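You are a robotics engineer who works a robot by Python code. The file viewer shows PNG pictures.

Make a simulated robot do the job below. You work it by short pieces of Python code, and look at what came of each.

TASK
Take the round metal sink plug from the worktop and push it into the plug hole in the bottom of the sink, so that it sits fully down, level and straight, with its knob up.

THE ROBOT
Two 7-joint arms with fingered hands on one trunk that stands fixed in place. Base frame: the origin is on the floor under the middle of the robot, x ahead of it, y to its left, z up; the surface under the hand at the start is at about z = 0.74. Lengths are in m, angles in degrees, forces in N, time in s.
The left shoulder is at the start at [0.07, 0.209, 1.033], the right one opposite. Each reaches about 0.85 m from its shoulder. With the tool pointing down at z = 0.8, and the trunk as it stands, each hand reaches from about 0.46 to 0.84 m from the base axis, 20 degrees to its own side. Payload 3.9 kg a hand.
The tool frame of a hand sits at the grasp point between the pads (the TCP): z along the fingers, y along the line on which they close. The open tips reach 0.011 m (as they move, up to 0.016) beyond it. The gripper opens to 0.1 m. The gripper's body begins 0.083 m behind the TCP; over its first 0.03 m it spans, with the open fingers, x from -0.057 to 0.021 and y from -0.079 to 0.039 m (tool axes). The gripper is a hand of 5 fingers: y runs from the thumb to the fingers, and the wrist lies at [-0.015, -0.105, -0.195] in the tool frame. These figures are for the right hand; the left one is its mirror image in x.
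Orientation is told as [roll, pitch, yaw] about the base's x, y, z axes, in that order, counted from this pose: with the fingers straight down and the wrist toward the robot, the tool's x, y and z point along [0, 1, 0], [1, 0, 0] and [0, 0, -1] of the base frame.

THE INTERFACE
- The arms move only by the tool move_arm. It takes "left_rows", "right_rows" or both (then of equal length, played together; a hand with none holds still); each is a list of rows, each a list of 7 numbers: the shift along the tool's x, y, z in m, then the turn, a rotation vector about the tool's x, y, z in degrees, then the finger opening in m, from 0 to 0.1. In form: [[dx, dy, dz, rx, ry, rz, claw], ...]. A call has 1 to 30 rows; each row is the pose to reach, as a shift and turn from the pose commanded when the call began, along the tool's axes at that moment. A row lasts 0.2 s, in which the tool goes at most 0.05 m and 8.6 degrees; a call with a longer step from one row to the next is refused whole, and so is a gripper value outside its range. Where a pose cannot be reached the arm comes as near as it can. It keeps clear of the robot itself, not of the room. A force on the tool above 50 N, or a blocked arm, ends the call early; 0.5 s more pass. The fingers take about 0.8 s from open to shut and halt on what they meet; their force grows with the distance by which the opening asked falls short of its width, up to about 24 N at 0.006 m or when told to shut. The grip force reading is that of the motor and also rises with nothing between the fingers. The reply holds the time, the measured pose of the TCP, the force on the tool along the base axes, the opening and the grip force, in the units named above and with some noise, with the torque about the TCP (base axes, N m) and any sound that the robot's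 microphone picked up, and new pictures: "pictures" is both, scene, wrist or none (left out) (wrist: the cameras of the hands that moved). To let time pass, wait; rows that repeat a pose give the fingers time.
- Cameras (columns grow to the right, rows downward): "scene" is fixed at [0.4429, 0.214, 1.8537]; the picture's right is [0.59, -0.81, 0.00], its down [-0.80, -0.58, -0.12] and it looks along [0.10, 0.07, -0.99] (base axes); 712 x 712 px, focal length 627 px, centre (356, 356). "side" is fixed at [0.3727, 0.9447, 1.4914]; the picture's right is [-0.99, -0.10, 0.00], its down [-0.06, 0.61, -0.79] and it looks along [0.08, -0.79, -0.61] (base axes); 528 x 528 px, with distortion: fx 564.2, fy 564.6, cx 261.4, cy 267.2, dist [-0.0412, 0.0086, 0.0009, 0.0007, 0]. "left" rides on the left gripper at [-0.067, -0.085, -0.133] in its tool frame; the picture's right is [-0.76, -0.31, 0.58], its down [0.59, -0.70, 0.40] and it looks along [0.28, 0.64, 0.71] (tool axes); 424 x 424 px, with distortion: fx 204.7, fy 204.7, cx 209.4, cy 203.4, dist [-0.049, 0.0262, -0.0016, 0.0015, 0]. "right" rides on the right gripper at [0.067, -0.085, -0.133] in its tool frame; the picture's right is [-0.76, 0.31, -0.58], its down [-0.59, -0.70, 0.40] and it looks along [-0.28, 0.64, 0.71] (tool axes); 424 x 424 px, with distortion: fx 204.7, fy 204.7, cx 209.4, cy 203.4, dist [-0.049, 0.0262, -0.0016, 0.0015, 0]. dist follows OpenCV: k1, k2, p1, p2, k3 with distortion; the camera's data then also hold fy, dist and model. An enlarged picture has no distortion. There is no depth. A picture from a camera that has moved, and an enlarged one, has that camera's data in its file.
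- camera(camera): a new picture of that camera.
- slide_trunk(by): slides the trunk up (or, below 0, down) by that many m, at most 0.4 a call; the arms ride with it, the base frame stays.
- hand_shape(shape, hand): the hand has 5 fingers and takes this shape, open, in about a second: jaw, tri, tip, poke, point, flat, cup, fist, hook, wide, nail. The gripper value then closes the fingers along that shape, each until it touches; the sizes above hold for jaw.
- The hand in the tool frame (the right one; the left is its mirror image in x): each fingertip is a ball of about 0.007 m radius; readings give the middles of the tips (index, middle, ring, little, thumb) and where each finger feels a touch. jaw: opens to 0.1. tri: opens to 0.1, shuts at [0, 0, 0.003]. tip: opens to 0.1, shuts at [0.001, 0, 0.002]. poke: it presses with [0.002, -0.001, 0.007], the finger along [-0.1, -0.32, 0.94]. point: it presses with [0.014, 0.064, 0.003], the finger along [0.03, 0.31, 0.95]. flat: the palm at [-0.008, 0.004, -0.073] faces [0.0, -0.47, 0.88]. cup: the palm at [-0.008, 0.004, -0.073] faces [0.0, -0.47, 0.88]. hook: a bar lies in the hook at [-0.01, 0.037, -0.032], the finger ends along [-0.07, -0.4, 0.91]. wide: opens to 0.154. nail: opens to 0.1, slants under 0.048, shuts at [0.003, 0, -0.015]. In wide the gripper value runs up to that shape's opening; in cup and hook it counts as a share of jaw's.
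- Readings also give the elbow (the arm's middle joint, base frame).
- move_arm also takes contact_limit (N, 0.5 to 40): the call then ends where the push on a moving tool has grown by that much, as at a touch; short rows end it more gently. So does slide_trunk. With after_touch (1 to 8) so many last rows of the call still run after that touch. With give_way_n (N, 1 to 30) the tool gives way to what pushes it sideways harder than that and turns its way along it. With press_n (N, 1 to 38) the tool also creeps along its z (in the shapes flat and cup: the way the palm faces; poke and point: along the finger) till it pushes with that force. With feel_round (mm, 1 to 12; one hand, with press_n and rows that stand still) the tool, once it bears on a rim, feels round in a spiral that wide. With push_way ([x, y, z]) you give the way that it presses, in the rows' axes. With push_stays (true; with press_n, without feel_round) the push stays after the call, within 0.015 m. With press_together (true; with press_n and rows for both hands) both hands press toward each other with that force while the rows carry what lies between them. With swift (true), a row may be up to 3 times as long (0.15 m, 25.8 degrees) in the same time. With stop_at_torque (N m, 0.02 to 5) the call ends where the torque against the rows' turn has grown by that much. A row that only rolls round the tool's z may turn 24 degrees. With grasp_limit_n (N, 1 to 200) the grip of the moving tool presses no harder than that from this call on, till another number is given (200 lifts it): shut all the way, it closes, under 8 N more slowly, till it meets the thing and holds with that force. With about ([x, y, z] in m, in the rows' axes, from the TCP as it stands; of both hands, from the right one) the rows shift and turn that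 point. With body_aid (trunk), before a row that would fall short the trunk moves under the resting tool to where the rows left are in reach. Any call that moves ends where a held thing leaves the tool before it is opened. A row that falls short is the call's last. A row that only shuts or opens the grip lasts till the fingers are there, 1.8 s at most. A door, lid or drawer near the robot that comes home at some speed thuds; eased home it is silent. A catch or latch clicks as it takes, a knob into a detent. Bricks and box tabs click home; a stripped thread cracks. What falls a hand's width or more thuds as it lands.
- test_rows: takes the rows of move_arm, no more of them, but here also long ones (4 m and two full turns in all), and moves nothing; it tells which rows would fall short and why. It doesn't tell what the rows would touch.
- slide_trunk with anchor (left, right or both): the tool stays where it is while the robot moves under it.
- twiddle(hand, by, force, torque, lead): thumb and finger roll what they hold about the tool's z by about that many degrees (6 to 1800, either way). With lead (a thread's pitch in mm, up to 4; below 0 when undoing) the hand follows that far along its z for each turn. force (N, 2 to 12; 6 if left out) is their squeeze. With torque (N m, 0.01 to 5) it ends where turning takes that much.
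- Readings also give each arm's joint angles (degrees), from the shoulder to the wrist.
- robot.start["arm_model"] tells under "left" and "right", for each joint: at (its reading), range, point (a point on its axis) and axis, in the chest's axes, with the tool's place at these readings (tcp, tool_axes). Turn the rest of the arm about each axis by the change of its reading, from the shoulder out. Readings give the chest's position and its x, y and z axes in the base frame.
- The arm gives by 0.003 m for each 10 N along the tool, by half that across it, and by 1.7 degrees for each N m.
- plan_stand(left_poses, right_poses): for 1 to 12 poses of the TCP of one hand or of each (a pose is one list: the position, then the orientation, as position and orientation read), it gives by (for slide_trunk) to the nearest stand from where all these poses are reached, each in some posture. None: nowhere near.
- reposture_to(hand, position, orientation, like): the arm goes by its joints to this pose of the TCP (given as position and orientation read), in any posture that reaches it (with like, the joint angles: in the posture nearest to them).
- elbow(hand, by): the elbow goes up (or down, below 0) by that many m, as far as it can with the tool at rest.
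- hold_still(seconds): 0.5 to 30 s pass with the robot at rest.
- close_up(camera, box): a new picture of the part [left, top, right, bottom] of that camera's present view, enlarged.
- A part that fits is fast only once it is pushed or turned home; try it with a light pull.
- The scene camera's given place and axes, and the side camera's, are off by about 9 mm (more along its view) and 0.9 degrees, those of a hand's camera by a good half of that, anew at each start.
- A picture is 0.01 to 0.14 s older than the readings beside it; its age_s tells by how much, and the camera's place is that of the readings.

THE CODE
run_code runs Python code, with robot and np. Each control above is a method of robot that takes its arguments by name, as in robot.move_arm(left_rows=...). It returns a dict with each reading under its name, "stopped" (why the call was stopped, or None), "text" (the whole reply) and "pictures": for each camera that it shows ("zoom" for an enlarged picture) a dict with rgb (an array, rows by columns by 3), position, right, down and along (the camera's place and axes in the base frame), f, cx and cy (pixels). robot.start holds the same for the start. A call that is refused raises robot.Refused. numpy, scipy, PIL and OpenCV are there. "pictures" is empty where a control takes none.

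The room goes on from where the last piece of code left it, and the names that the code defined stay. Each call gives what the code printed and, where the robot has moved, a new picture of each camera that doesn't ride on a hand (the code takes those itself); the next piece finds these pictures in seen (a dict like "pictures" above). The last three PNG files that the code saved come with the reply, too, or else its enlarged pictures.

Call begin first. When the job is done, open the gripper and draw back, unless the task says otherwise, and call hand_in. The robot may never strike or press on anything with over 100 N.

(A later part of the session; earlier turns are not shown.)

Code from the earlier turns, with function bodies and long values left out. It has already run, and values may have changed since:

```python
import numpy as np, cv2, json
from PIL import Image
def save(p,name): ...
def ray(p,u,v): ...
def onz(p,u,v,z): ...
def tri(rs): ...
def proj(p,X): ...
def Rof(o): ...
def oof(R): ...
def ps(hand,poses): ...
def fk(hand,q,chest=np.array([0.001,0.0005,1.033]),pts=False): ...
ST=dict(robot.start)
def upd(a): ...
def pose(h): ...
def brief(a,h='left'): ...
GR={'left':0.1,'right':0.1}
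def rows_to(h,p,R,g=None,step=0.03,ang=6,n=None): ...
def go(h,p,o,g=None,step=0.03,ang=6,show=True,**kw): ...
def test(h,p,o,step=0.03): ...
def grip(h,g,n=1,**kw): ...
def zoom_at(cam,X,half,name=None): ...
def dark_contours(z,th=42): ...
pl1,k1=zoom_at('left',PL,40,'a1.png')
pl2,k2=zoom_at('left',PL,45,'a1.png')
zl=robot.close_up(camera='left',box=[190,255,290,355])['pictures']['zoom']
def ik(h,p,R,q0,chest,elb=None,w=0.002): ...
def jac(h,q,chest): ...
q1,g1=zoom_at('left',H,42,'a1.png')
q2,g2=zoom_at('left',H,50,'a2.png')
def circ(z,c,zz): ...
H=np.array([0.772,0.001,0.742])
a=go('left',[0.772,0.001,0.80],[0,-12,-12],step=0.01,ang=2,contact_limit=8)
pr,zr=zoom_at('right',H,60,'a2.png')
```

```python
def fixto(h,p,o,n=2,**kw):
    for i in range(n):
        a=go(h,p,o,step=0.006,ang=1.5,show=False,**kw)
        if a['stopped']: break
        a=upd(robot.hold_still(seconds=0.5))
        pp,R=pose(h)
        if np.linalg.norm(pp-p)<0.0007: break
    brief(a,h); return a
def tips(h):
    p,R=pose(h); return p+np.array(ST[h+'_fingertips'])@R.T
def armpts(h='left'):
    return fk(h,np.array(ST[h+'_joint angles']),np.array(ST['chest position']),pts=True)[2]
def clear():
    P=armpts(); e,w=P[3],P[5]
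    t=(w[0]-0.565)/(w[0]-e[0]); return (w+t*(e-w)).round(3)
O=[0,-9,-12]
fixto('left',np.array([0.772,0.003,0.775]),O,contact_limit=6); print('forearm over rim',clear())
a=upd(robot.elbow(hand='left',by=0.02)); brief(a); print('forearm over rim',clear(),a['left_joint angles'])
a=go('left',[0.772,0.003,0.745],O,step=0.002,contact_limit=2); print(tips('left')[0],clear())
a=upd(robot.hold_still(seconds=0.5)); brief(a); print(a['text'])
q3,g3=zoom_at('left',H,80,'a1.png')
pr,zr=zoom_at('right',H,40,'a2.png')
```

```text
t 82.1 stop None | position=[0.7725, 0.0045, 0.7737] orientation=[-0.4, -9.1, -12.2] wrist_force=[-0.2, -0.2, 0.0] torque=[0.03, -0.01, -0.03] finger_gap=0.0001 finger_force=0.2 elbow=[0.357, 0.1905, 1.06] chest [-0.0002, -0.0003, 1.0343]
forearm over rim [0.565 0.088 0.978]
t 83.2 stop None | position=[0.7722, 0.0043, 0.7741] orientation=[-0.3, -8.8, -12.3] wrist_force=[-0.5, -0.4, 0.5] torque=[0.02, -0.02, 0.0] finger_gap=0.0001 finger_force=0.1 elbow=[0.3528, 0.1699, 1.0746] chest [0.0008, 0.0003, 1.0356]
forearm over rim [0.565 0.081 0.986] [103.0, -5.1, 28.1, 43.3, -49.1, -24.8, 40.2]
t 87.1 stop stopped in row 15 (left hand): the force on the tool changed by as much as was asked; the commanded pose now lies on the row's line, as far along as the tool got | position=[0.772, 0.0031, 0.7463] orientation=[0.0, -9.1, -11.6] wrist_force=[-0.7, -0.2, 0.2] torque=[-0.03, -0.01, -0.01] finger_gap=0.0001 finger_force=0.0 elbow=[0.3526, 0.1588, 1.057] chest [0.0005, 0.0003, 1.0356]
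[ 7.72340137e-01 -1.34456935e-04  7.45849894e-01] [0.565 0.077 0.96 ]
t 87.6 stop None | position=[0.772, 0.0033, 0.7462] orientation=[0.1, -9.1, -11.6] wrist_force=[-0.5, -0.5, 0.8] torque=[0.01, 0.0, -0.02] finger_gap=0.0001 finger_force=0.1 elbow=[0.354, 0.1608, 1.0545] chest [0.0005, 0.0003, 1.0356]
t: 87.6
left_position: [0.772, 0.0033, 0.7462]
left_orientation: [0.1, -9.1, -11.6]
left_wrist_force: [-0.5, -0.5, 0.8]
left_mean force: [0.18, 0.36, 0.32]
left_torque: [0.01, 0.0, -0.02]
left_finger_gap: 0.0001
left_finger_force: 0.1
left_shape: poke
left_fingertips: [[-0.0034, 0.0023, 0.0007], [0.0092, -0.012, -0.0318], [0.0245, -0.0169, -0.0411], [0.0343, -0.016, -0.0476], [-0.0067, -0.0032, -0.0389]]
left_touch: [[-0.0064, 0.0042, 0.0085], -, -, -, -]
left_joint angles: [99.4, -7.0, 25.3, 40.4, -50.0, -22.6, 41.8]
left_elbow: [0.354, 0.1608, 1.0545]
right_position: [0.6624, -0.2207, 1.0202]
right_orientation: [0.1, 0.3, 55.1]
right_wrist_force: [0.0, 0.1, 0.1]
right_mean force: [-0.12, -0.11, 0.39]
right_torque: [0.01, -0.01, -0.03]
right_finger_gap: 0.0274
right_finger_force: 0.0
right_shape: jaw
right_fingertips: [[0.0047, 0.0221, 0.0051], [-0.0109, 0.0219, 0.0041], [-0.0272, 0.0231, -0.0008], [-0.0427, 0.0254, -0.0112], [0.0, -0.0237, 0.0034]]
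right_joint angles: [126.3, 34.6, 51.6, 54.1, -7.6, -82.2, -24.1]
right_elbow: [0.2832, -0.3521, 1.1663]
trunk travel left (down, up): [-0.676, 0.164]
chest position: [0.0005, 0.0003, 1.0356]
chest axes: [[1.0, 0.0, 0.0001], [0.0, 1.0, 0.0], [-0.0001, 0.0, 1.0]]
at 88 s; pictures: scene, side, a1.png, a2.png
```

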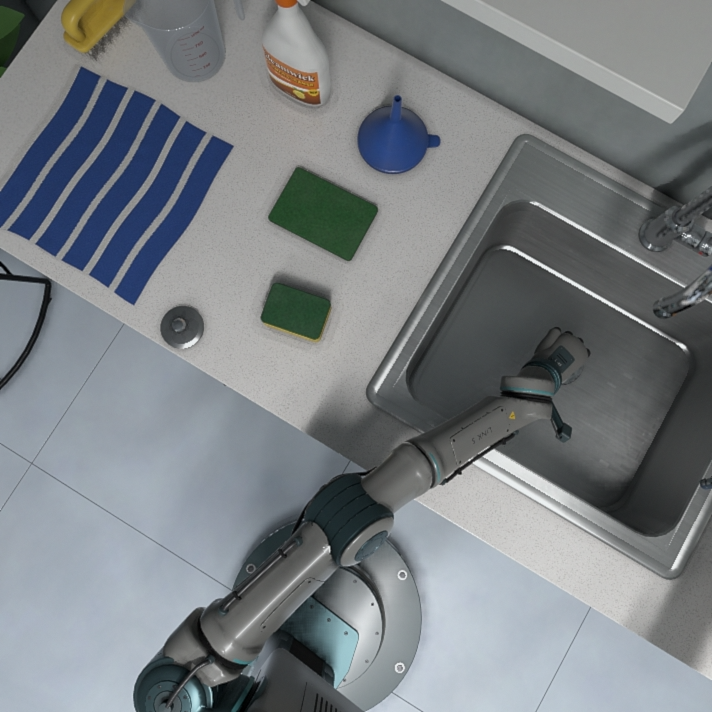

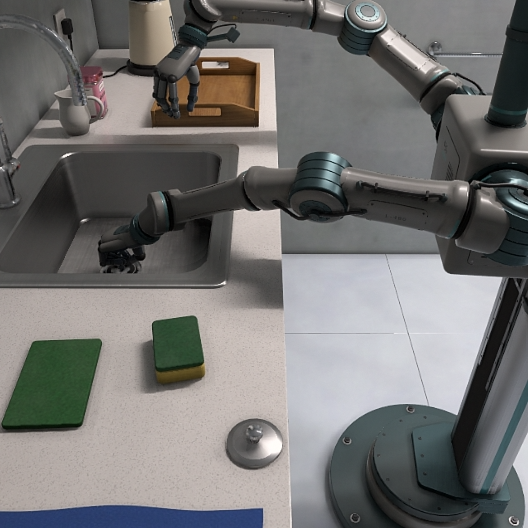

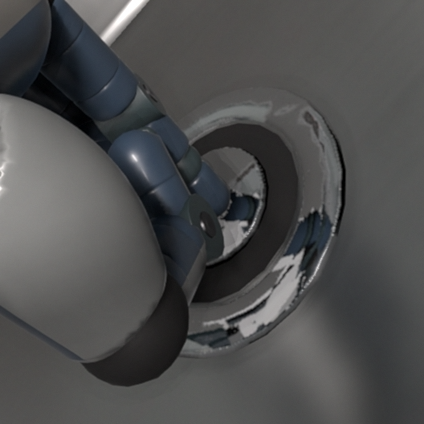

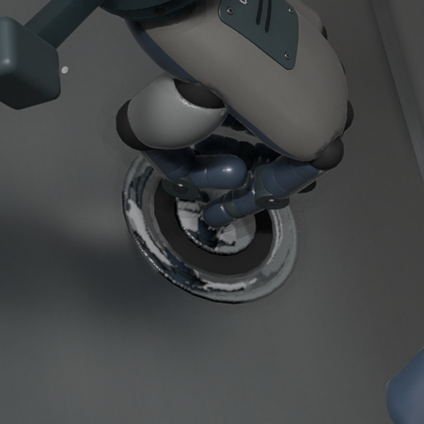

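```python
def probe(x,y,ztop=0.765,zlo=0.74):
    p,R=pose('left')
    go('left',[p[0],p[1],ztop],O,step=0.008,show=False)
    go('left',[x,y+0.003,ztop],O,step=0.008,show=False,contact_limit=5)
    upd(robot.hold_still(seconds=0.5))
    a=go('left',[x,y+0.003,zlo],O,step=0.002,contact_limit=2,show=False)
    f=a['left_wrist_force']; st=a['stopped'] is not None
    a=upd(robot.hold_still(seconds=0.5))
    t=tips('left')[0]
    print((x,y),st,'tip',t.round(4),'surf',round(t[2]-0.007,4),f,a['left_mean force'],a.get('left_touch',[None])[0])
    return t
PR=[]
for dy in (0.02,0.028,0.037,0.06,-0.02,-0.028,-0.037):
    PR.append(probe(0.772,0.001+dy))
p,R=pose('left'); go('left',[p[0],p[1],0.77],O,step=0.008)
```

```text
(0.772, 0.021) True tip [0.7716 0.021  0.748 ] surf 0.741 [-1.3, 0.0, -0.3] [0.25, -0.26, 0.9] None
(0.772, 0.029) True tip [0.7735 0.0285 0.7485] surf 0.7415 [-0.9, -0.2, 0.8] [0.33, -0.44, 0.71] [-0.0048, 0.0049, 0.0081]
(0.772, 0.038) True tip [0.7732 0.0364 0.7488] surf 0.7418 [0.9, -0.3, -0.1] [0.04, 0.34, 0.92] [-0.0051, 0.0044, 0.0076]
(0.772, 0.061) True tip [0.7718 0.0607 0.7489] surf 0.7419 [-0.3, -0.3, 1.1] [-0.23, -0.26, 0.77] [-0.004, 0.0049, 0.0075]
(0.772, -0.019) True tip [ 0.7725 -0.0197  0.7487] surf 0.7417 [0.7, -0.7, 0.6] [0.02, 0.41, 0.58] [-0.0047, 0.0056, 0.0082]
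(0.772, -0.027) True tip [ 0.7714 -0.0287  0.7485] surf 0.7415 [0.3, -0.2, -0.1] [-0.05, -0.06, 0.75] [-0.005, 0.0047, 0.0075]
(0.772, -0.036) True tip [ 0.7739 -0.0371  0.7473] surf 0.7403 [-0.4, 0.9, 0.3] [-0.15, -0.09, 0.32] [-0.0047, 0.0049, 0.0082]
t 132.4 stop None | position=[0.7709, -0.0337, 0.7694] orientation=[-0.1, -9.2, -12.1] wrist_force=[0.1, 0.6, -0.3] torque=[0.02, 0.01, 0.02] finger_gap=0.0001 finger_force=0.0 elbow=[0.3533, 0.1387, 1.0577] chest [0.0005, 0.0003, 1.0356]
at 132 s; pictures: scene, side
```

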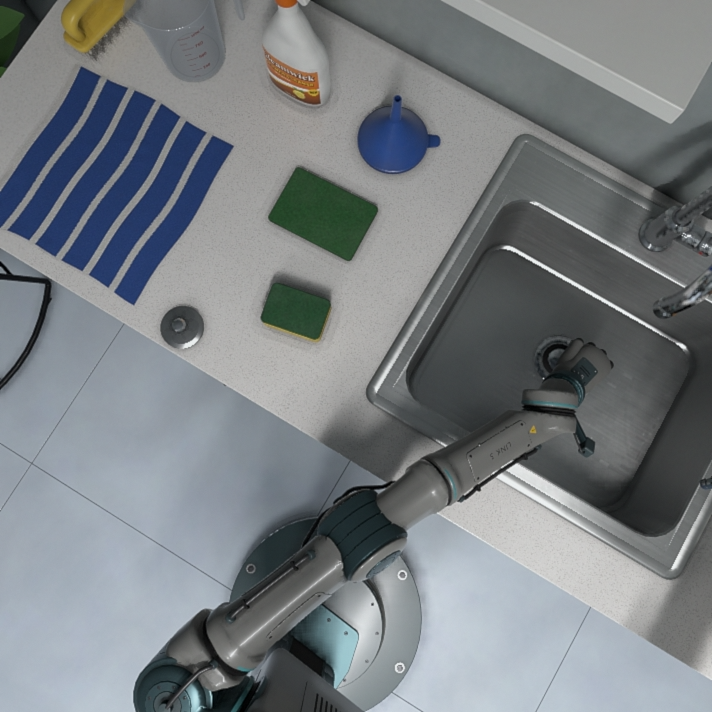

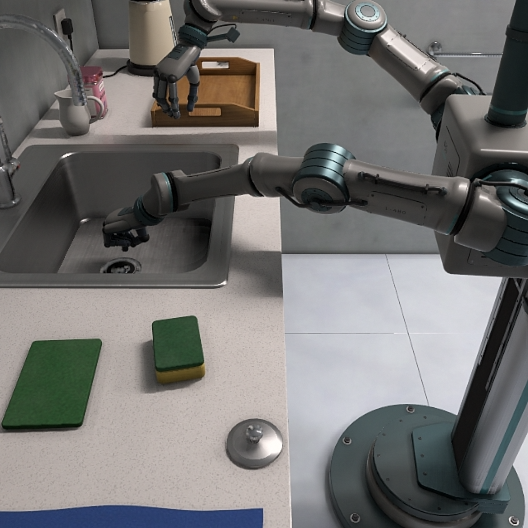

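```python
a=go('left',[0.75,0.03,0.86],[0,-10,-12],step=0.012,ang=2)
a=upd(robot.hand_shape(shape='tri',hand='left')); GR['left']=0.05; grip('left',0.05)
a=go('left',[0.70,0.07,0.98],[0,-10,-10],step=0.012,ang=2); print(a['left_joint angles'])
a=go('left',[0.63,0.26,1.05],[0,-10,5],step=0.012,ang=2); print(a['left_joint angles'])
a=go('left',[0.55,0.43,1.06],[0,-10,15],step=0.01,ang=2); print(a['left_joint angles'])
print(test('left',[0.45,0.55,1.04],[0,-9,15],0.01))
```

```text
t 134.8 stop None | position=[0.7505, 0.0284, 0.8623] orientation=[0.1, -9.6, -12.3] wrist_force=[-0.3, 0.4, 0.0] torque=[-0.02, 0.01, -0.03] finger_gap=0.0001 finger_force=0.0 elbow=[0.3303, 0.1894, 1.1622] chest [0.0005, 0.0004, 1.0356]
t 140.2 stop None | position=[0.7023, 0.0717, 0.9786] orientation=[0.2, -10.2, -9.8] wrist_force=[0.6, -0.4, -1.2] torque=[-0.02, 0.0, -0.04] finger_gap=0.05 finger_force=0.0 elbow=[0.2639, 0.2253, 1.2463] chest [0.0002, 0.0, 1.0342]
[142.9, 6.0, 23.3, 79.0, -37.1, -28.4, 38.9]
t 144.2 stop None | position=[0.6242, 0.2586, 1.0493] orientation=[-0.1, -9.8, 5.2] wrist_force=[0.4, 0.0, 0.3] torque=[-0.01, 0.03, -0.02] finger_gap=0.05 finger_force=0.1 elbow=[0.1594, 0.3111, 1.2896] chest [-0.0, -0.0001, 1.0345]
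[166.9, 21.9, 8.4, 96.6, -37.9, -35.2, 39.9]
t 148.4 stop None | position=[0.5533, 0.4313, 1.0613] orientation=[0.0, -10.1, 15.0] wrist_force=[-0.5, -0.3, -0.5] torque=[-0.01, 0.01, 0.0] finger_gap=0.05 finger_force=0.0 elbow=[0.1087, 0.4795, 1.1129] chest [-0.0012, 0.0, 1.0331]
[169.4, 76.1, 34.0, 100.1, -73.4, -82.5, 57.6]
every row is in reach
left fingertips at the last pose, as now bent (base frame): [[0.484, 0.55, 1.038], [0.48, 0.567, 1.038], [0.422, 0.568, 1.075], [0.42, 0.576, 1.083], [0.42, 0.542, 1.029]]
at 148 s; pictures: scene, side
```

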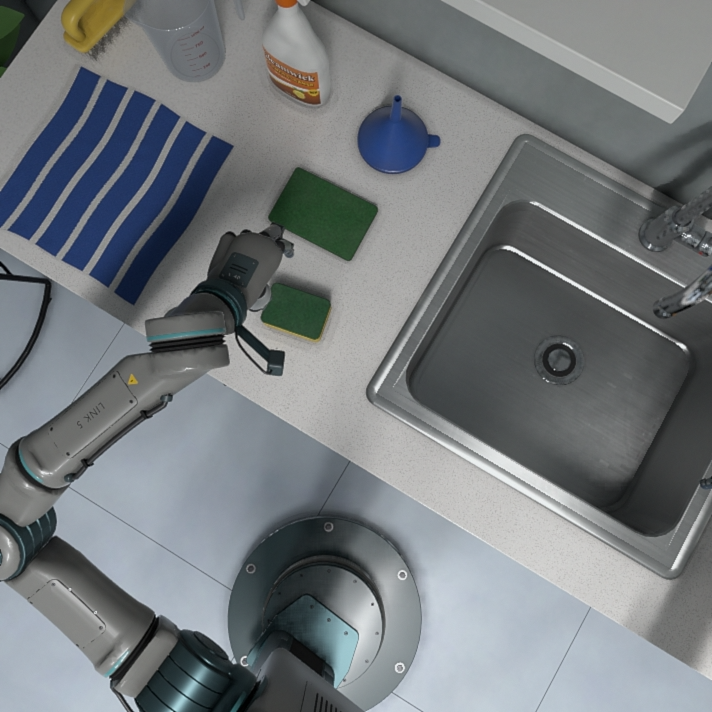

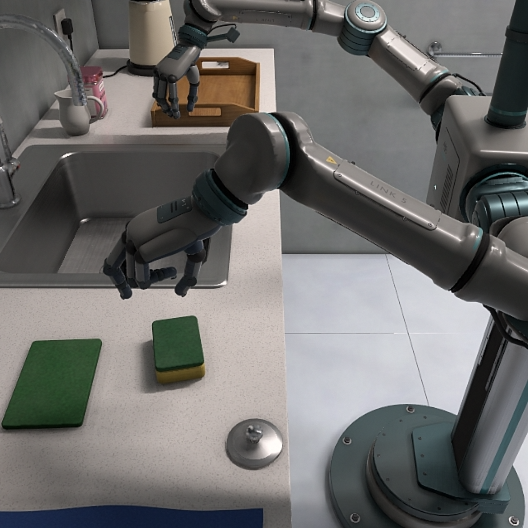

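```python
PL=np.array([0.427,0.533,0.915])
a=go('left',[0.45,0.57,1.05],[0,-9,15],step=0.008,ang=1.5); print(a['left_joint angles'])
upd(robot.hold_still(seconds=0.5))
m1,n1=zoom_at('left',PL,42,'a1.png')
a=go('left',[0.43,0.58,0.99],[0,-9,10],step=0.006,ang=1.5); print(a['left_joint angles'])
upd(robot.hold_still(seconds=0.5))
m2,n2=zoom_at('left',PL,56,'a2.png'); save(m2,'a3.png')
```

```text
t 153.1 stop None | position=[0.4518, 0.5708, 1.0459] orientation=[-0.5, -9.3, 14.9] wrist_force=[0.0, -0.2, 0.4] torque=[-0.02, 0.01, 0.01] finger_gap=0.0501 finger_force=0.1 elbow=[0.0641, 0.4992, 1.0038] chest [-0.0006, 0.0003, 1.0347]
[149.5, 101.5, 71.3, 96.6, -71.8, -102.5, 39.1]
t 156.2 stop None | position=[0.4296, 0.5814, 0.9912] orientation=[0.4, -8.9, 10.2] wrist_force=[0.1, 0.7, 1.0] torque=[0.0, -0.02, -0.02] finger_gap=0.0501 finger_force=0.1 elbow=[0.0382, 0.4862, 0.9661] chest [-0.0005, 0.0003, 1.0347]
[148.7, 111.3, 70.3, 100.9, -73.2, -99.3, 29.0]
at 157 s; pictures: scene, side, a1.png, a2.png, a3.png
```

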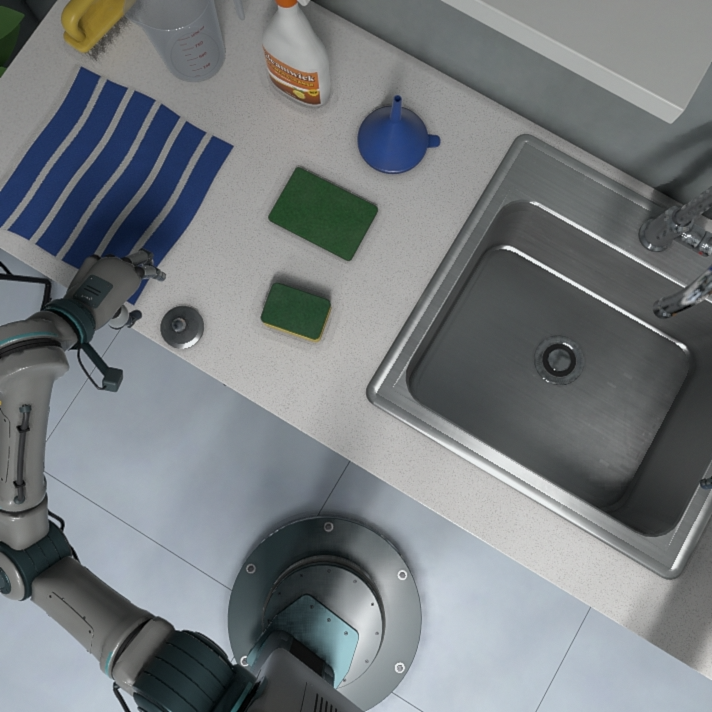

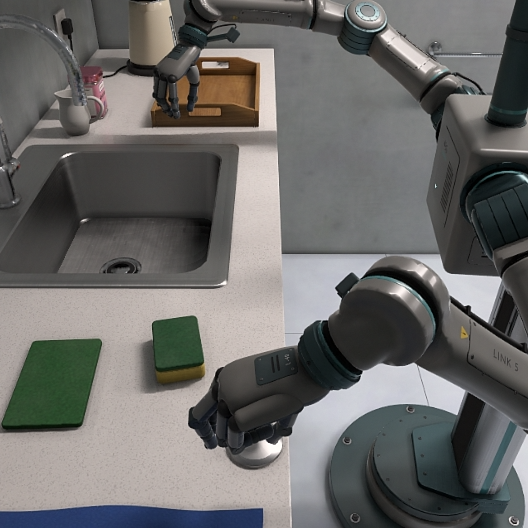

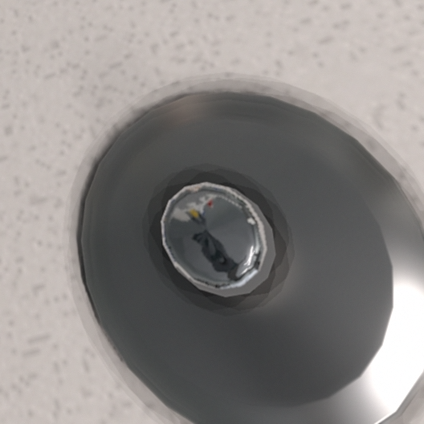

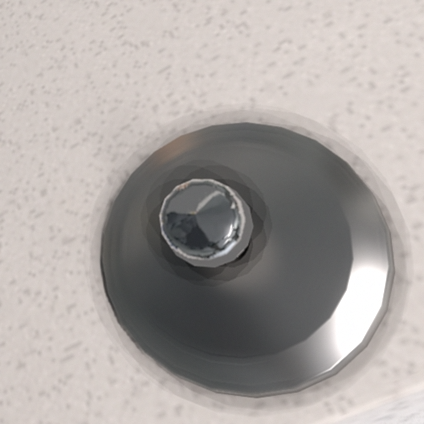

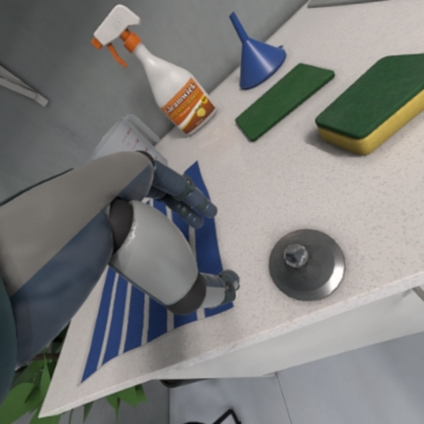

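```python
print('apex',tri([ray(n1,208,229),ray(n2,195,215),ray(k2,374,294)]), tri([ray(n2,195,215),ray(k2,374,294)]))
rim2=[(100,255),(112,200),(150,155),(200,129),(245,122),(295,131),(345,163),(382,212),(395,265),(385,320),(350,366),(305,390),(258,397),(205,387),(150,355),(113,308)]
rim1=[(82,245),(92,175),(125,122),(190,92),(255,95),(320,115),(380,160),(95,320),(135,385)]
rimk=[(286,251),(293,228),(315,210),(345,204),(372,209),(385,228),(381,252),(362,273),(335,281),(305,277),(290,265)]
riml=[(80,250),(90,320),(130,385),(215,415),(290,385),(345,310),(356,240),(340,160),(295,95),(230,66)]
for zz in (0.895,0.90,0.905,0.91):
    print(zz,circ(n1,rim1,zz),circ(n2,rim2,zz),circ(pl2,rimk,zz),circ(zl,riml,zz))
head2=[(160,215),(168,190),(195,178),(225,185),(243,210),(240,240),(215,258),(180,252)]
for zz in (0.92,0.925,0.93): print(zz,circ(n2,head2,zz),onz(n2,195,215,zz).round(4))
```

```text
apex (array([0.41851536, 0.53176544, 0.93756797]), [np.float64(0.0015971676895440402), np.float64(0.001647591163832418), np.float64(0.0010730098519200874)]) (array([0.41395841, 0.53135889, 0.94395587]), [np.float64(0.00026539555848734944), np.float64(0.00026539555848707053)])
0.895 (array([0.4227, 0.535 ]), 0.0372, 0.0006) (array([0.425 , 0.5359]), 0.0376, 0.0005) (array([0.4596, 0.5441]), 0.0394, 0.0006) (array([0.4186, 0.5429]), 0.0383, 0.0005)
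0.9 (array([0.4216, 0.5339]), 0.0366, 0.0005) (array([0.4229, 0.5349]), 0.0367, 0.0005) (array([0.4552, 0.5432]), 0.038, 0.0006) (array([0.4189, 0.5396]), 0.0373, 0.0005)
0.905 (array([0.4205, 0.5329]), 0.0359, 0.0005) (array([0.4208, 0.534 ]), 0.0359, 0.0005) (array([0.4507, 0.5424]), 0.0367, 0.0005) (array([0.4192, 0.5363]), 0.0363, 0.0005)
0.91 (array([0.4195, 0.5318]), 0.0352, 0.0005) (array([0.4187, 0.5331]), 0.035, 0.0005) (array([0.4462, 0.5415]), 0.0354, 0.0005) (array([0.4195, 0.533 ]), 0.0353, 0.0005)
0.92 (array([0.4243, 0.5352]), 0.0107, 0.0004) [0.4253 0.5362 0.92  ]
0.925 (array([0.422 , 0.5342]), 0.0104, 0.0004) [0.4229 0.5352 0.925 ]
0.93 (array([0.4196, 0.5331]), 0.0101, 0.0004) [0.4206 0.5341 0.93  ]
at 157 s; pictures: none, as the robot has not moved
```

```python
print('pl2 knob',onz(pl2,316,220,0.932).round(4),pl2['age_s'],pl2['position'],'k2 knob',onz(k2,374,294,0.932).round(4),k2['age_s'],k2['position'])
print('k1',onz(k1,153,177,0.932).round(4))
KN=np.array([0.4192,0.5330,0.932])
OG=[0,-9,10]
a=go('left',[KN[0],KN[1],0.985],OG,step=0.006,ang=1.5)
a=fixto('left',np.array([KN[0],KN[1],0.962]),OG,contact_limit=4); print(a['left_joint angles']); print(tips('left').round(4))
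m3,n3=zoom_at('left',KN-[0,0,0.005],65,'a1.png')
zs=robot.close_up(camera='side',box=[195,370,315,490])['pictures']['zoom']; save(zs,'a2.png')
print(proj(n3,KN))
```

```text
pl2 knob [0.446  0.5411 0.932 ] 0.027 [0.3263 0.5185 1.0438] k2 knob [0.4246 0.5332 0.932 ] 0.027 [0.3263 0.5185 1.0439]
k1 [0.4848 0.5593 0.932 ]
t 158.8 stop None | position=[0.4182, 0.5323, 0.9866] orientation=[-0.1, -8.9, 9.8] wrist_force=[-0.5, 0.5, -0.1] torque=[-0.01, 0.0, 0.02] finger_gap=0.0501 finger_force=0.0 elbow=[0.0267, 0.4808, 0.9442] chest [-0.0012, -0.0003, 1.0328]
t 161.8 stop None | position=[0.4179, 0.5331, 0.9639] orientation=[0.1, -9.2, 10.4] wrist_force=[-1.3, 0.3, 0.4] torque=[0.03, 0.03, 0.02] finger_gap=0.0501 finger_force=0.1 elbow=[0.0175, 0.4752, 0.9325] chest [-0.0012, -0.0003, 1.0328]
[147.0, 118.2, 70.0, 113.6, -76.1, -99.1, 35.4]
[[0.451  0.5301 0.9655]
 [0.4479 0.5484 0.9655]
 [0.3906 0.5529 1.0018]
 [0.3888 0.561  1.0091]
 [0.3865 0.5275 0.9555]]
[[202.22752296 204.20415732]]
at 162 s; pictures: scene, side, a1.png, a2.png
```

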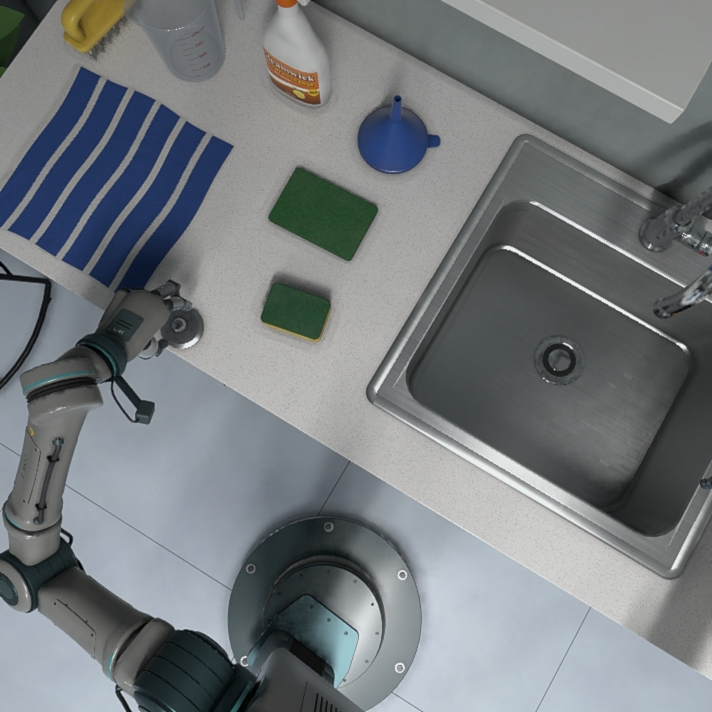

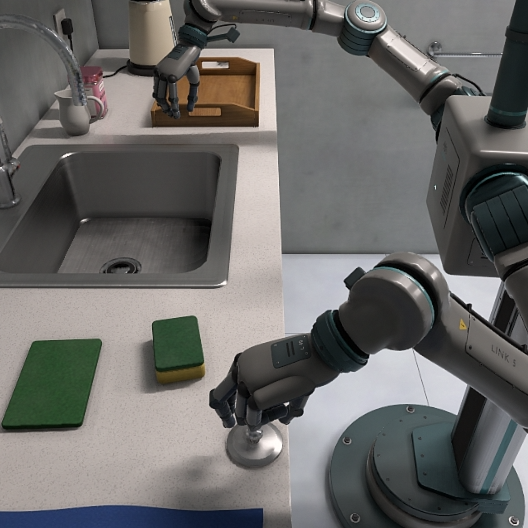

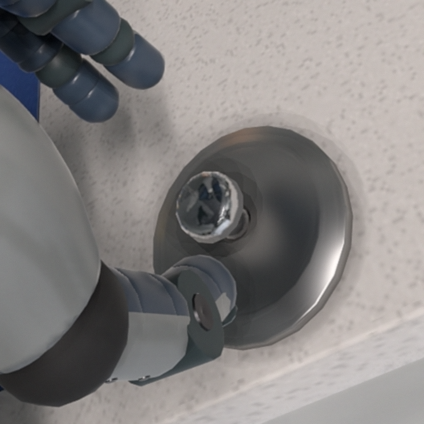

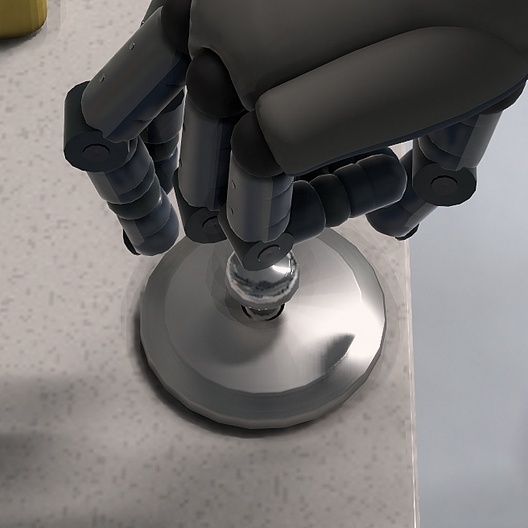

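```python
KN=np.array([0.4194,0.5325,0.932])
OG=[0,-6,10]
grip('left',0.036)
a=fixto('left',np.array([KN[0]-0.001,KN[1],0.948]),OG,contact_limit=3)
m4,n4=zoom_at('left',KN-[0,0,0.005],65,'a3.png'); print(proj(n4,KN))
a=go('left',[KN[0]-0.001,KN[1],0.932],OG,step=0.003,contact_limit=2)
a=upd(robot.hold_still(seconds=0.5)); brief(a); print(tips('left').round(4),a.get('left_touch'))
m5,n5=zoom_at('left',KN-[0,0,0.005],50,'a1.png'); print(proj(n5,KN),proj(n5,tips('left')[[0,1,4]]))
zs=robot.close_up(camera='side',box=[205,385,305,485])['pictures']['zoom']; save(zs,'a2.png')
```

```text
t 165.8 stop None | position=[0.4201, 0.531, 0.9489] orientation=[-0.4, -5.8, 10.0] wrist_force=[0.0, 0.4, -0.2] torque=[0.01, -0.01, 0.02] finger_gap=0.0361 finger_force=0.1 elbow=[0.0207, 0.4797, 0.9425] chest [-0.0012, -0.0003, 1.0328]
[[202.9576494  204.25989528]]
t 167.4 stop None | position=[0.4187, 0.5355, 0.9324] orientation=[-0.2, -6.2, 10.0] wrist_force=[-0.2, 0.7, 0.4] torque=[-0.01, 0.02, 0.05] finger_gap=0.0361 finger_force=0.1 elbow=[0.0142, 0.4715, 0.9328] chest [-0.0012, -0.0003, 1.0328]
t 167.9 stop None | position=[0.4188, 0.5353, 0.9326] orientation=[-0.2, -6.2, 10.0] wrist_force=[0.0, -0.9, 0.2] torque=[0.01, -0.03, -0.02] finger_gap=0.0361 finger_force=0.1 elbow=[0.0142, 0.4715, 0.9328] chest [-0.0012, -0.0003, 1.0328]
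[[0.4449 0.5306 0.9316]
 [0.4421 0.5489 0.9317]
 [0.3933 0.5548 0.9703]
 [0.3922 0.5641 0.9788]
 [0.3952 0.5313 0.928 ]] None
[[200.01229052 201.93868546]] [[193.91790517  98.47761778]
 [129.9356102  144.46557743]
 [234.09549166 321.63039376]]
at 168 s; pictures: scene, side, a3.png, a1.png, a2.png
```

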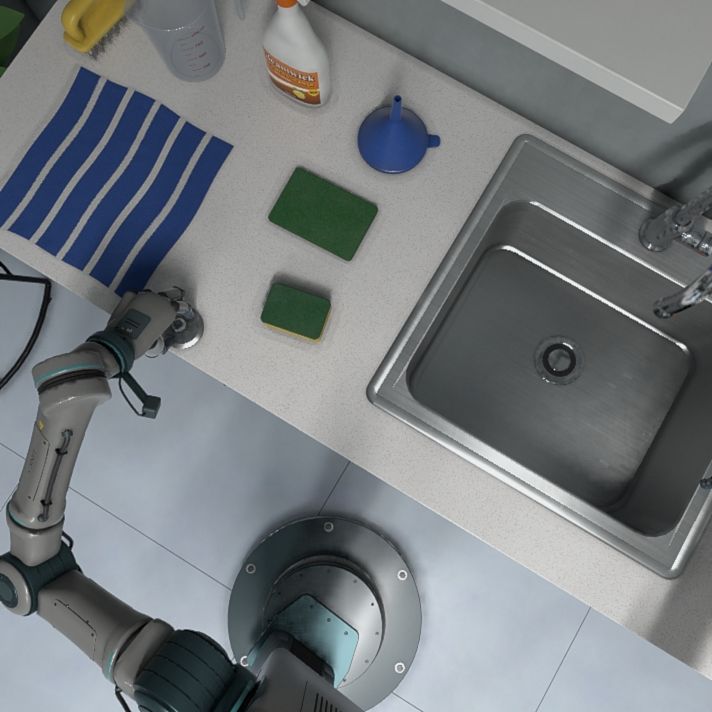

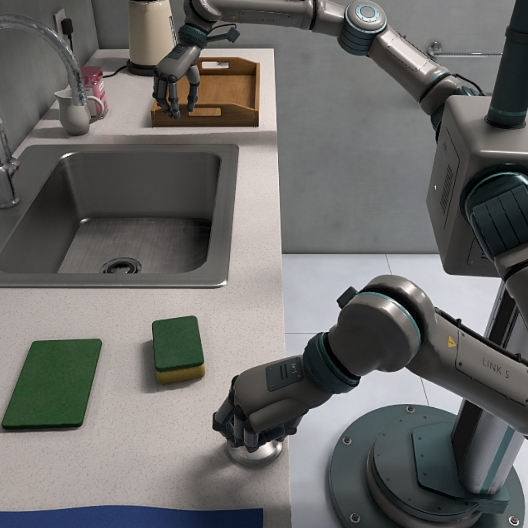

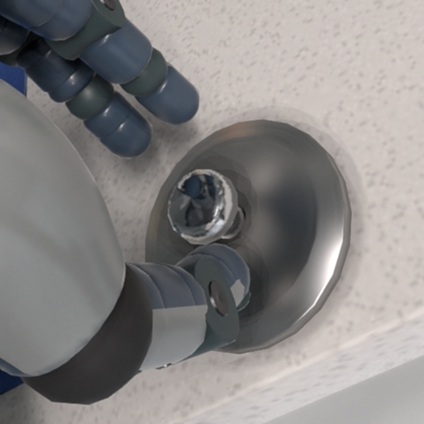

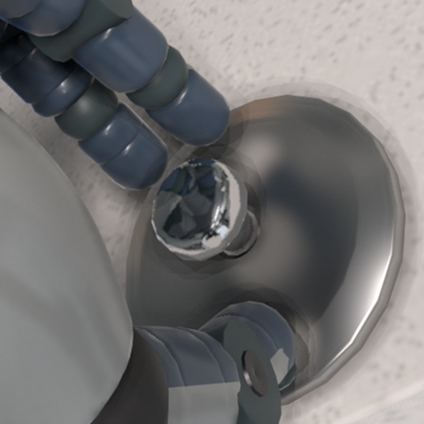

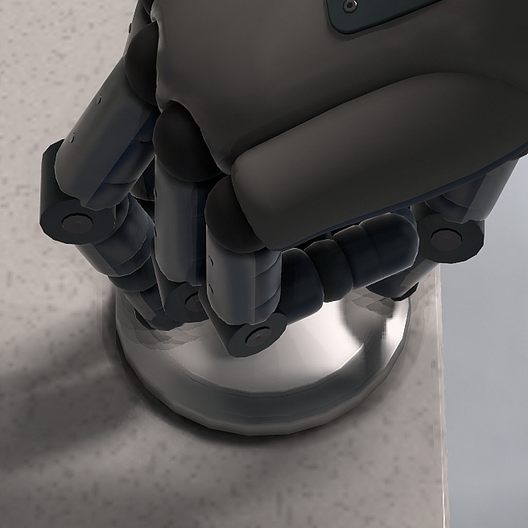

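```python
def overlay(z,pts,rad,name,scale=2):
    im=cv2.resize(np.asarray(z['rgb']).astype(np.uint8),None,fx=scale,fy=scale,interpolation=cv2.INTER_CUBIC)
    for X,r_ in zip(pts,rad):
        o=np.array(z['position']); d=(X-o)/np.linalg.norm(X-o); u=np.cross(d,[0.1,0.2,1]); u/=np.linalg.norm(u); v=np.cross(d,u)
        th=np.linspace(0,2*np.pi,40)[:,None]
        c=proj(z,X+r_*(np.cos(th)*u+np.sin(th)*v))
        cv2.polylines(im,[np.round(c*scale).astype(np.int32)],True,(255,0,0),1)
    Image.fromarray(im).save(name)
T=tips('left')[[0,1,4]]
overlay(n5,list(T)+[KN],[0.007]*3+[0.001],'a1.png')
zc=robot.close_up(camera='scene',box=[140,280,220,360])['pictures']['zoom']
overlay(zc,list(T)+[KN],[0.007]*3+[0.001],'a2.png',1)
overlay(zs,list(T)+[KN],[0.007]*3+[0.001],'a3.png',1)
```

```text
at 168 s; pictures: a1.png, a2.png, a3.png
```

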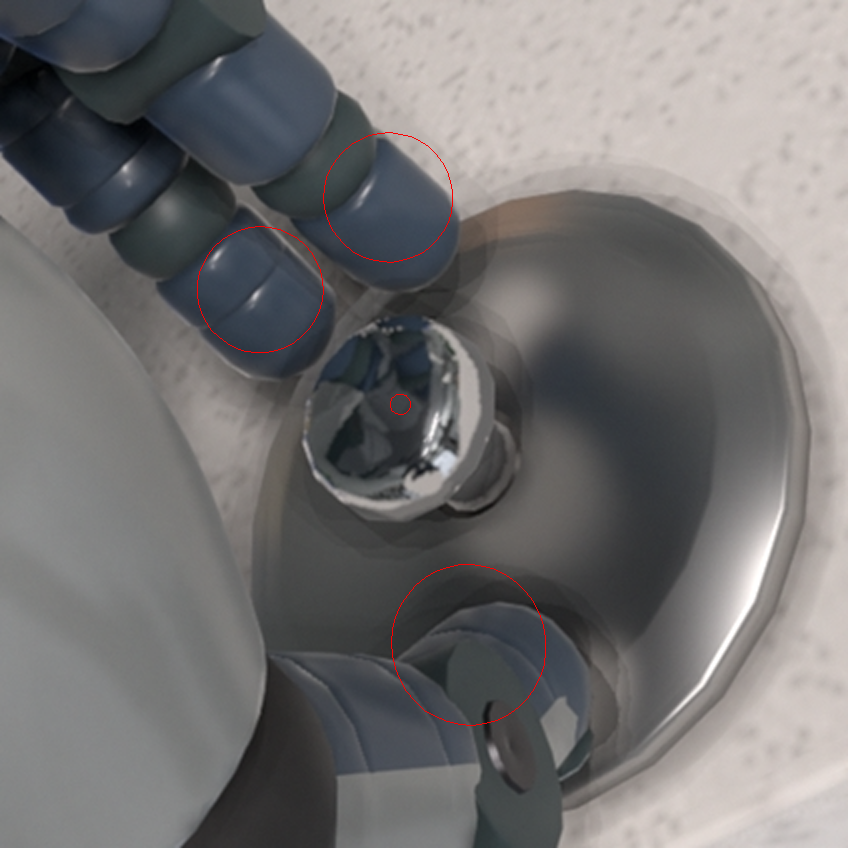

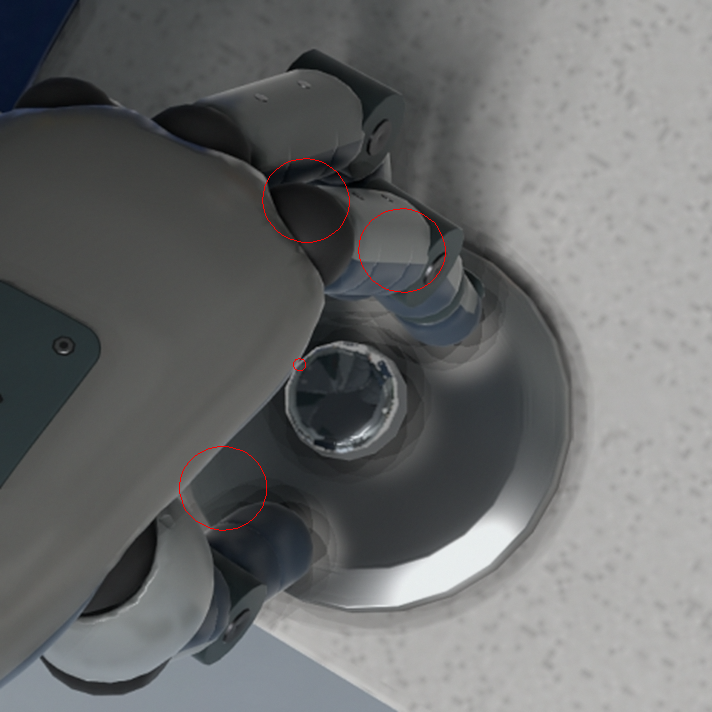

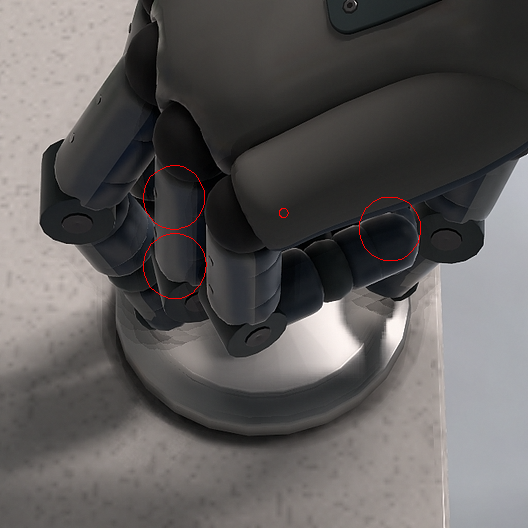

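```python
X,e=tri([ray(n5,189-10,201-17),ray(zc,338-41,395-56),ray(zs,262+2,240-30)]); print(X.round(4),np.round(e,4))
X2,e=tri([ray(n5,189-10,201-17),ray(zc,338-41,395-56)]); print(X2.round(4),np.round(e,4))
p,R=pose('left'); print('in tool',(R.T@(X-p)).round(4))
```

```text
[0.4231 0.5346 0.9353] [0.0002 0.0005 0.0004]
[0.4226 0.5341 0.936 ] [0.0001 0.0001]
in tool [-0.0015  0.0044 -0.0022]
at 168 s; pictures: none, as the robot has not moved
```

```python
KN=X.copy()
def knob_tool():
    p,R=pose('left'); return (R.T@(KN-[0,0,0.003]-p)).round(4)
want=np.array([0,0.001,0.002])
for i in range(3):
    d=knob_tool()-want
    print('err',d)
    if np.linalg.norm(d)<0.0011: break
    a=upd(robot.move_arm(left_rows=[[*map(float,d/2),0,0,0,0.036],[*map(float,d),0,0,0,0.036],[*map(float,d),0,0,0,0.036]]))
    a=upd(robot.hold_still(seconds=0.5))
brief(a); print(knob_tool())
rows=[[0,0,0,0,0,0,g] for g in (0.032,0.028,0.025,0.022,0.019,0.016,0.012,0.008,0.008,0.008)]
a=upd(robot.move_arm(left_rows=rows,grasp_limit_n=12)); GR['left']=0.008
print(a['text'])
m6,n6=zoom_at('left',KN-[0,0,0.008],60,'a1.png')
zc=robot.close_up(camera='scene',box=[140,280,220,360])['pictures']['zoom']; save(zc,'a2.png')
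```

```text
err [-0.0015  0.0031 -0.0012]
err [-0.001   0.0012 -0.0002]
err [ 0.0022  0.0004 -0.0005]
t 171.4 stop None | position=[0.4212, 0.5351, 0.9349] orientation=[-0.2, -6.1, 10.1] wrist_force=[0.5, -0.3, 0.4] torque=[0.0, 0.03, -0.01] finger_gap=0.0361 finger_force=0.0 elbow=[0.014, 0.4773, 0.9355] chest [-0.0012, -0.0003, 1.0328]
[-0.0009  0.0015  0.0028]
t: 174.3
left_position: [0.4217, 0.5346, 0.9353]
left_orientation: [-0.2, -6.1, 10.1]
left_wrist_force: [0.3, -0.2, 2.1]
left_mean force: [0.09, 0.12, 0.2]
left_torque: [0.0, 0.02, -0.02]
left_finger_gap: 0.0143
left_finger_force: 11.7
left_shape: tri
left_fingertips: [[-0.0088, 0.0153, 0.004], [0.0095, 0.015, 0.0033], [0.0226, -0.0183, -0.055], [0.0323, -0.0175, -0.0627], [-0.0003, -0.0115, 0.0018]]
left_touch: [[-0.0073, 0.0118, 0.0016], [0.006, 0.0116, 0.0032], -, -, [-0.001, -0.0076, 0.0026]]
left_joint angles: [145.0, 118.1, 67.2, 112.1, -77.2, -96.9, 33.9]
left_elbow: [0.0141, 0.4753, 0.9353]
right_position: [0.6625, -0.2208, 1.0201]
right_orientation: [0.2, 0.3, 55.1]
right_wrist_force: [0.4, 0.6, 0.9]
right_mean force: [-0.01, 0.0, 0.08]
right_torque: [0.0, 0.01, 0.01]
right_finger_gap: 0.0274
right_finger_force: 0.0
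right_shape: jaw
right_fingertips: [[0.0047, 0.0221, 0.0051], [-0.0109, 0.0219, 0.0041], [-0.0272, 0.0231, -0.0008], [-0.0427, 0.0254, -0.0112], [0.0, -0.0237, 0.0034]]
right_joint angles: [126.3, 34.5, 51.7, 53.9, -7.5, -82.5, -23.9]
right_elbow: [0.2831, -0.3527, 1.1652]
left joints allow a turn about the tool's z of: [260.0, -90.0]
trunk travel left (down, up): [-0.676, 0.164]
chest position: [-0.0012, -0.0004, 1.0328]
chest axes: [[1.0, 0.0, 0.0], [0.0, 1.0, 0.0001], [0.0, -0.0001, 1.0]]
at 174 s; pictures: scene, side, a1.png, a2.png
```

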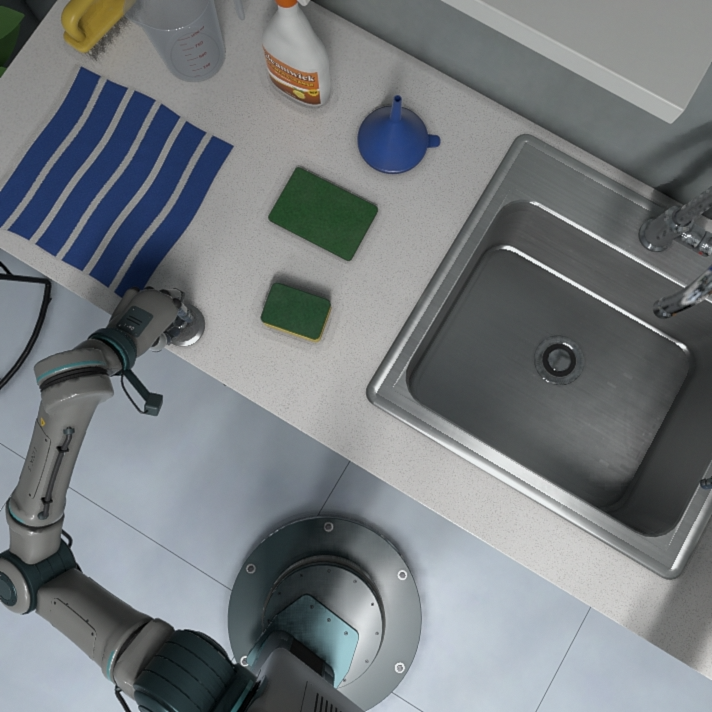

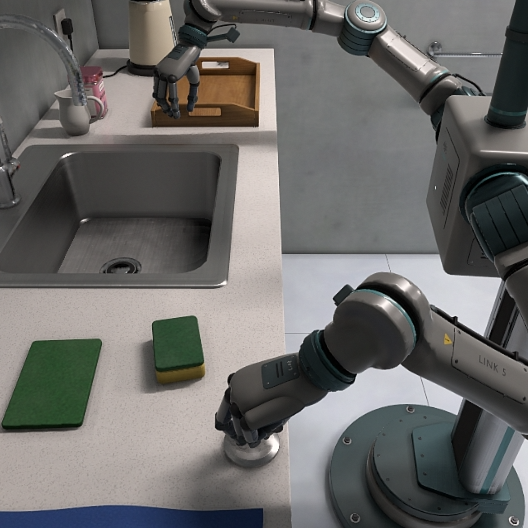

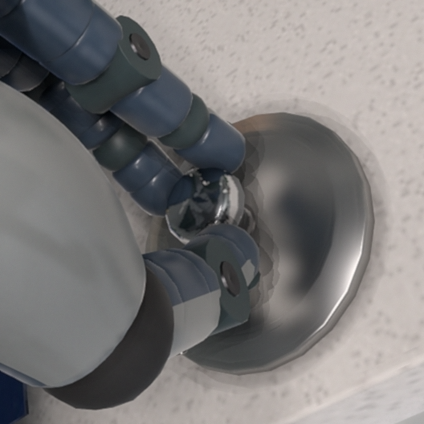

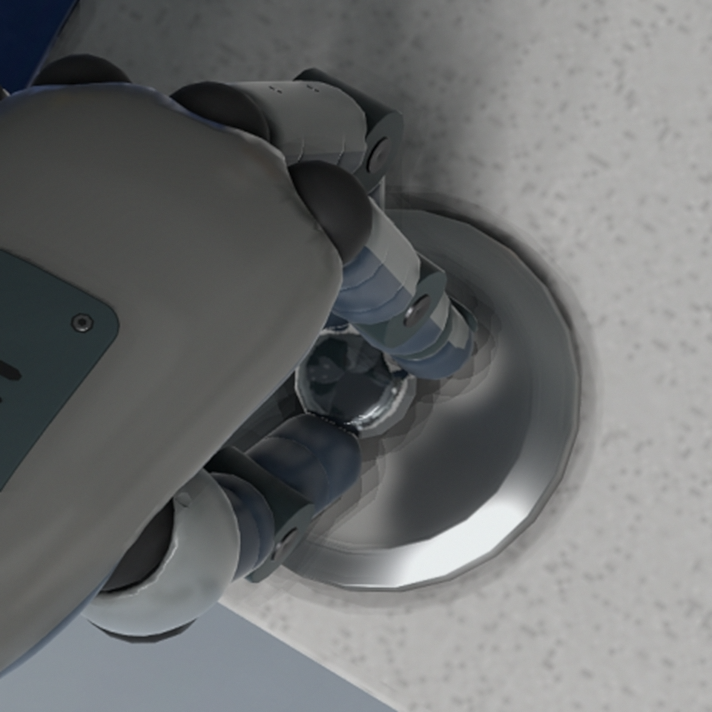

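```python
p,R=pose('left'); PG,RG=p.copy(),R.copy()
a=go('left',p+[0.002,0,0.008],R,step=0.002)
a=go('left',p+[0.03,0,0.025],R,step=0.005)
a=upd(robot.hold_still(seconds=1.0)); brief(a); print(a['left_mean force'],a['left_touch'],a['left_fingertips'])
n7=robot.close_up(camera='left',box=[165,180,285,300])['pictures']['zoom']; save(n7,'a1.png')
p,R=pose('left'); _,zs=zoom_at('side',p-[0,0,0.02],50,'a2.png')
print(n6['cx'],n6['cy'],n6['f'],n7['cx'],n7['cy'],n7['f'])
```

```text
t 175.6 stop None | position=[0.4236, 0.5344, 0.9425] orientation=[-0.2, -6.1, 10.1] wrist_force=[-0.3, 0.0, -0.9] torque=[-0.05, 0.02, 0.02] finger_gap=0.0141 finger_force=11.9 elbow=[0.0183, 0.4779, 0.9384] chest [-0.0012, -0.0003, 1.0328]
t 177.4 stop None | position=[0.4539, 0.5335, 0.9588] orientation=[-0.2, -6.1, 10.0] wrist_force=[0.7, -0.5, -0.6] torque=[-0.04, 0.03, 0.0] finger_gap=0.0153 finger_force=12.1 elbow=[0.0392, 0.4886, 0.97] chest [-0.0011, -0.0003, 1.0328]
t 178.4 stop None | position=[0.4536, 0.5336, 0.9588] orientation=[-0.2, -6.2, 10.1] wrist_force=[0.1, 0.2, -1.0] torque=[-0.02, 0.0, 0.02] finger_gap=0.0153 finger_force=12.0 elbow=[0.0357, 0.4878, 0.967] chest [-0.0012, -0.0003, 1.0328]
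[-0.19, 0.08, -0.63] [[-0.0065, 0.0112, 0.0036], [0.0058, 0.0111, 0.0037], None, None, [0.0, -0.0068, 0.0017]] [[-0.0091, 0.0151, 0.0041], [0.009, 0.0148, 0.0025], [0.0226, -0.0183, -0.055], [0.0323, -0.0175, -0.0627], [0.0004, -0.0113, 0.0019]]
192.5 74.9 712.4 157.0 81.7 712.9
at 178 s; pictures: scene, side, a1.png, a2.png
```

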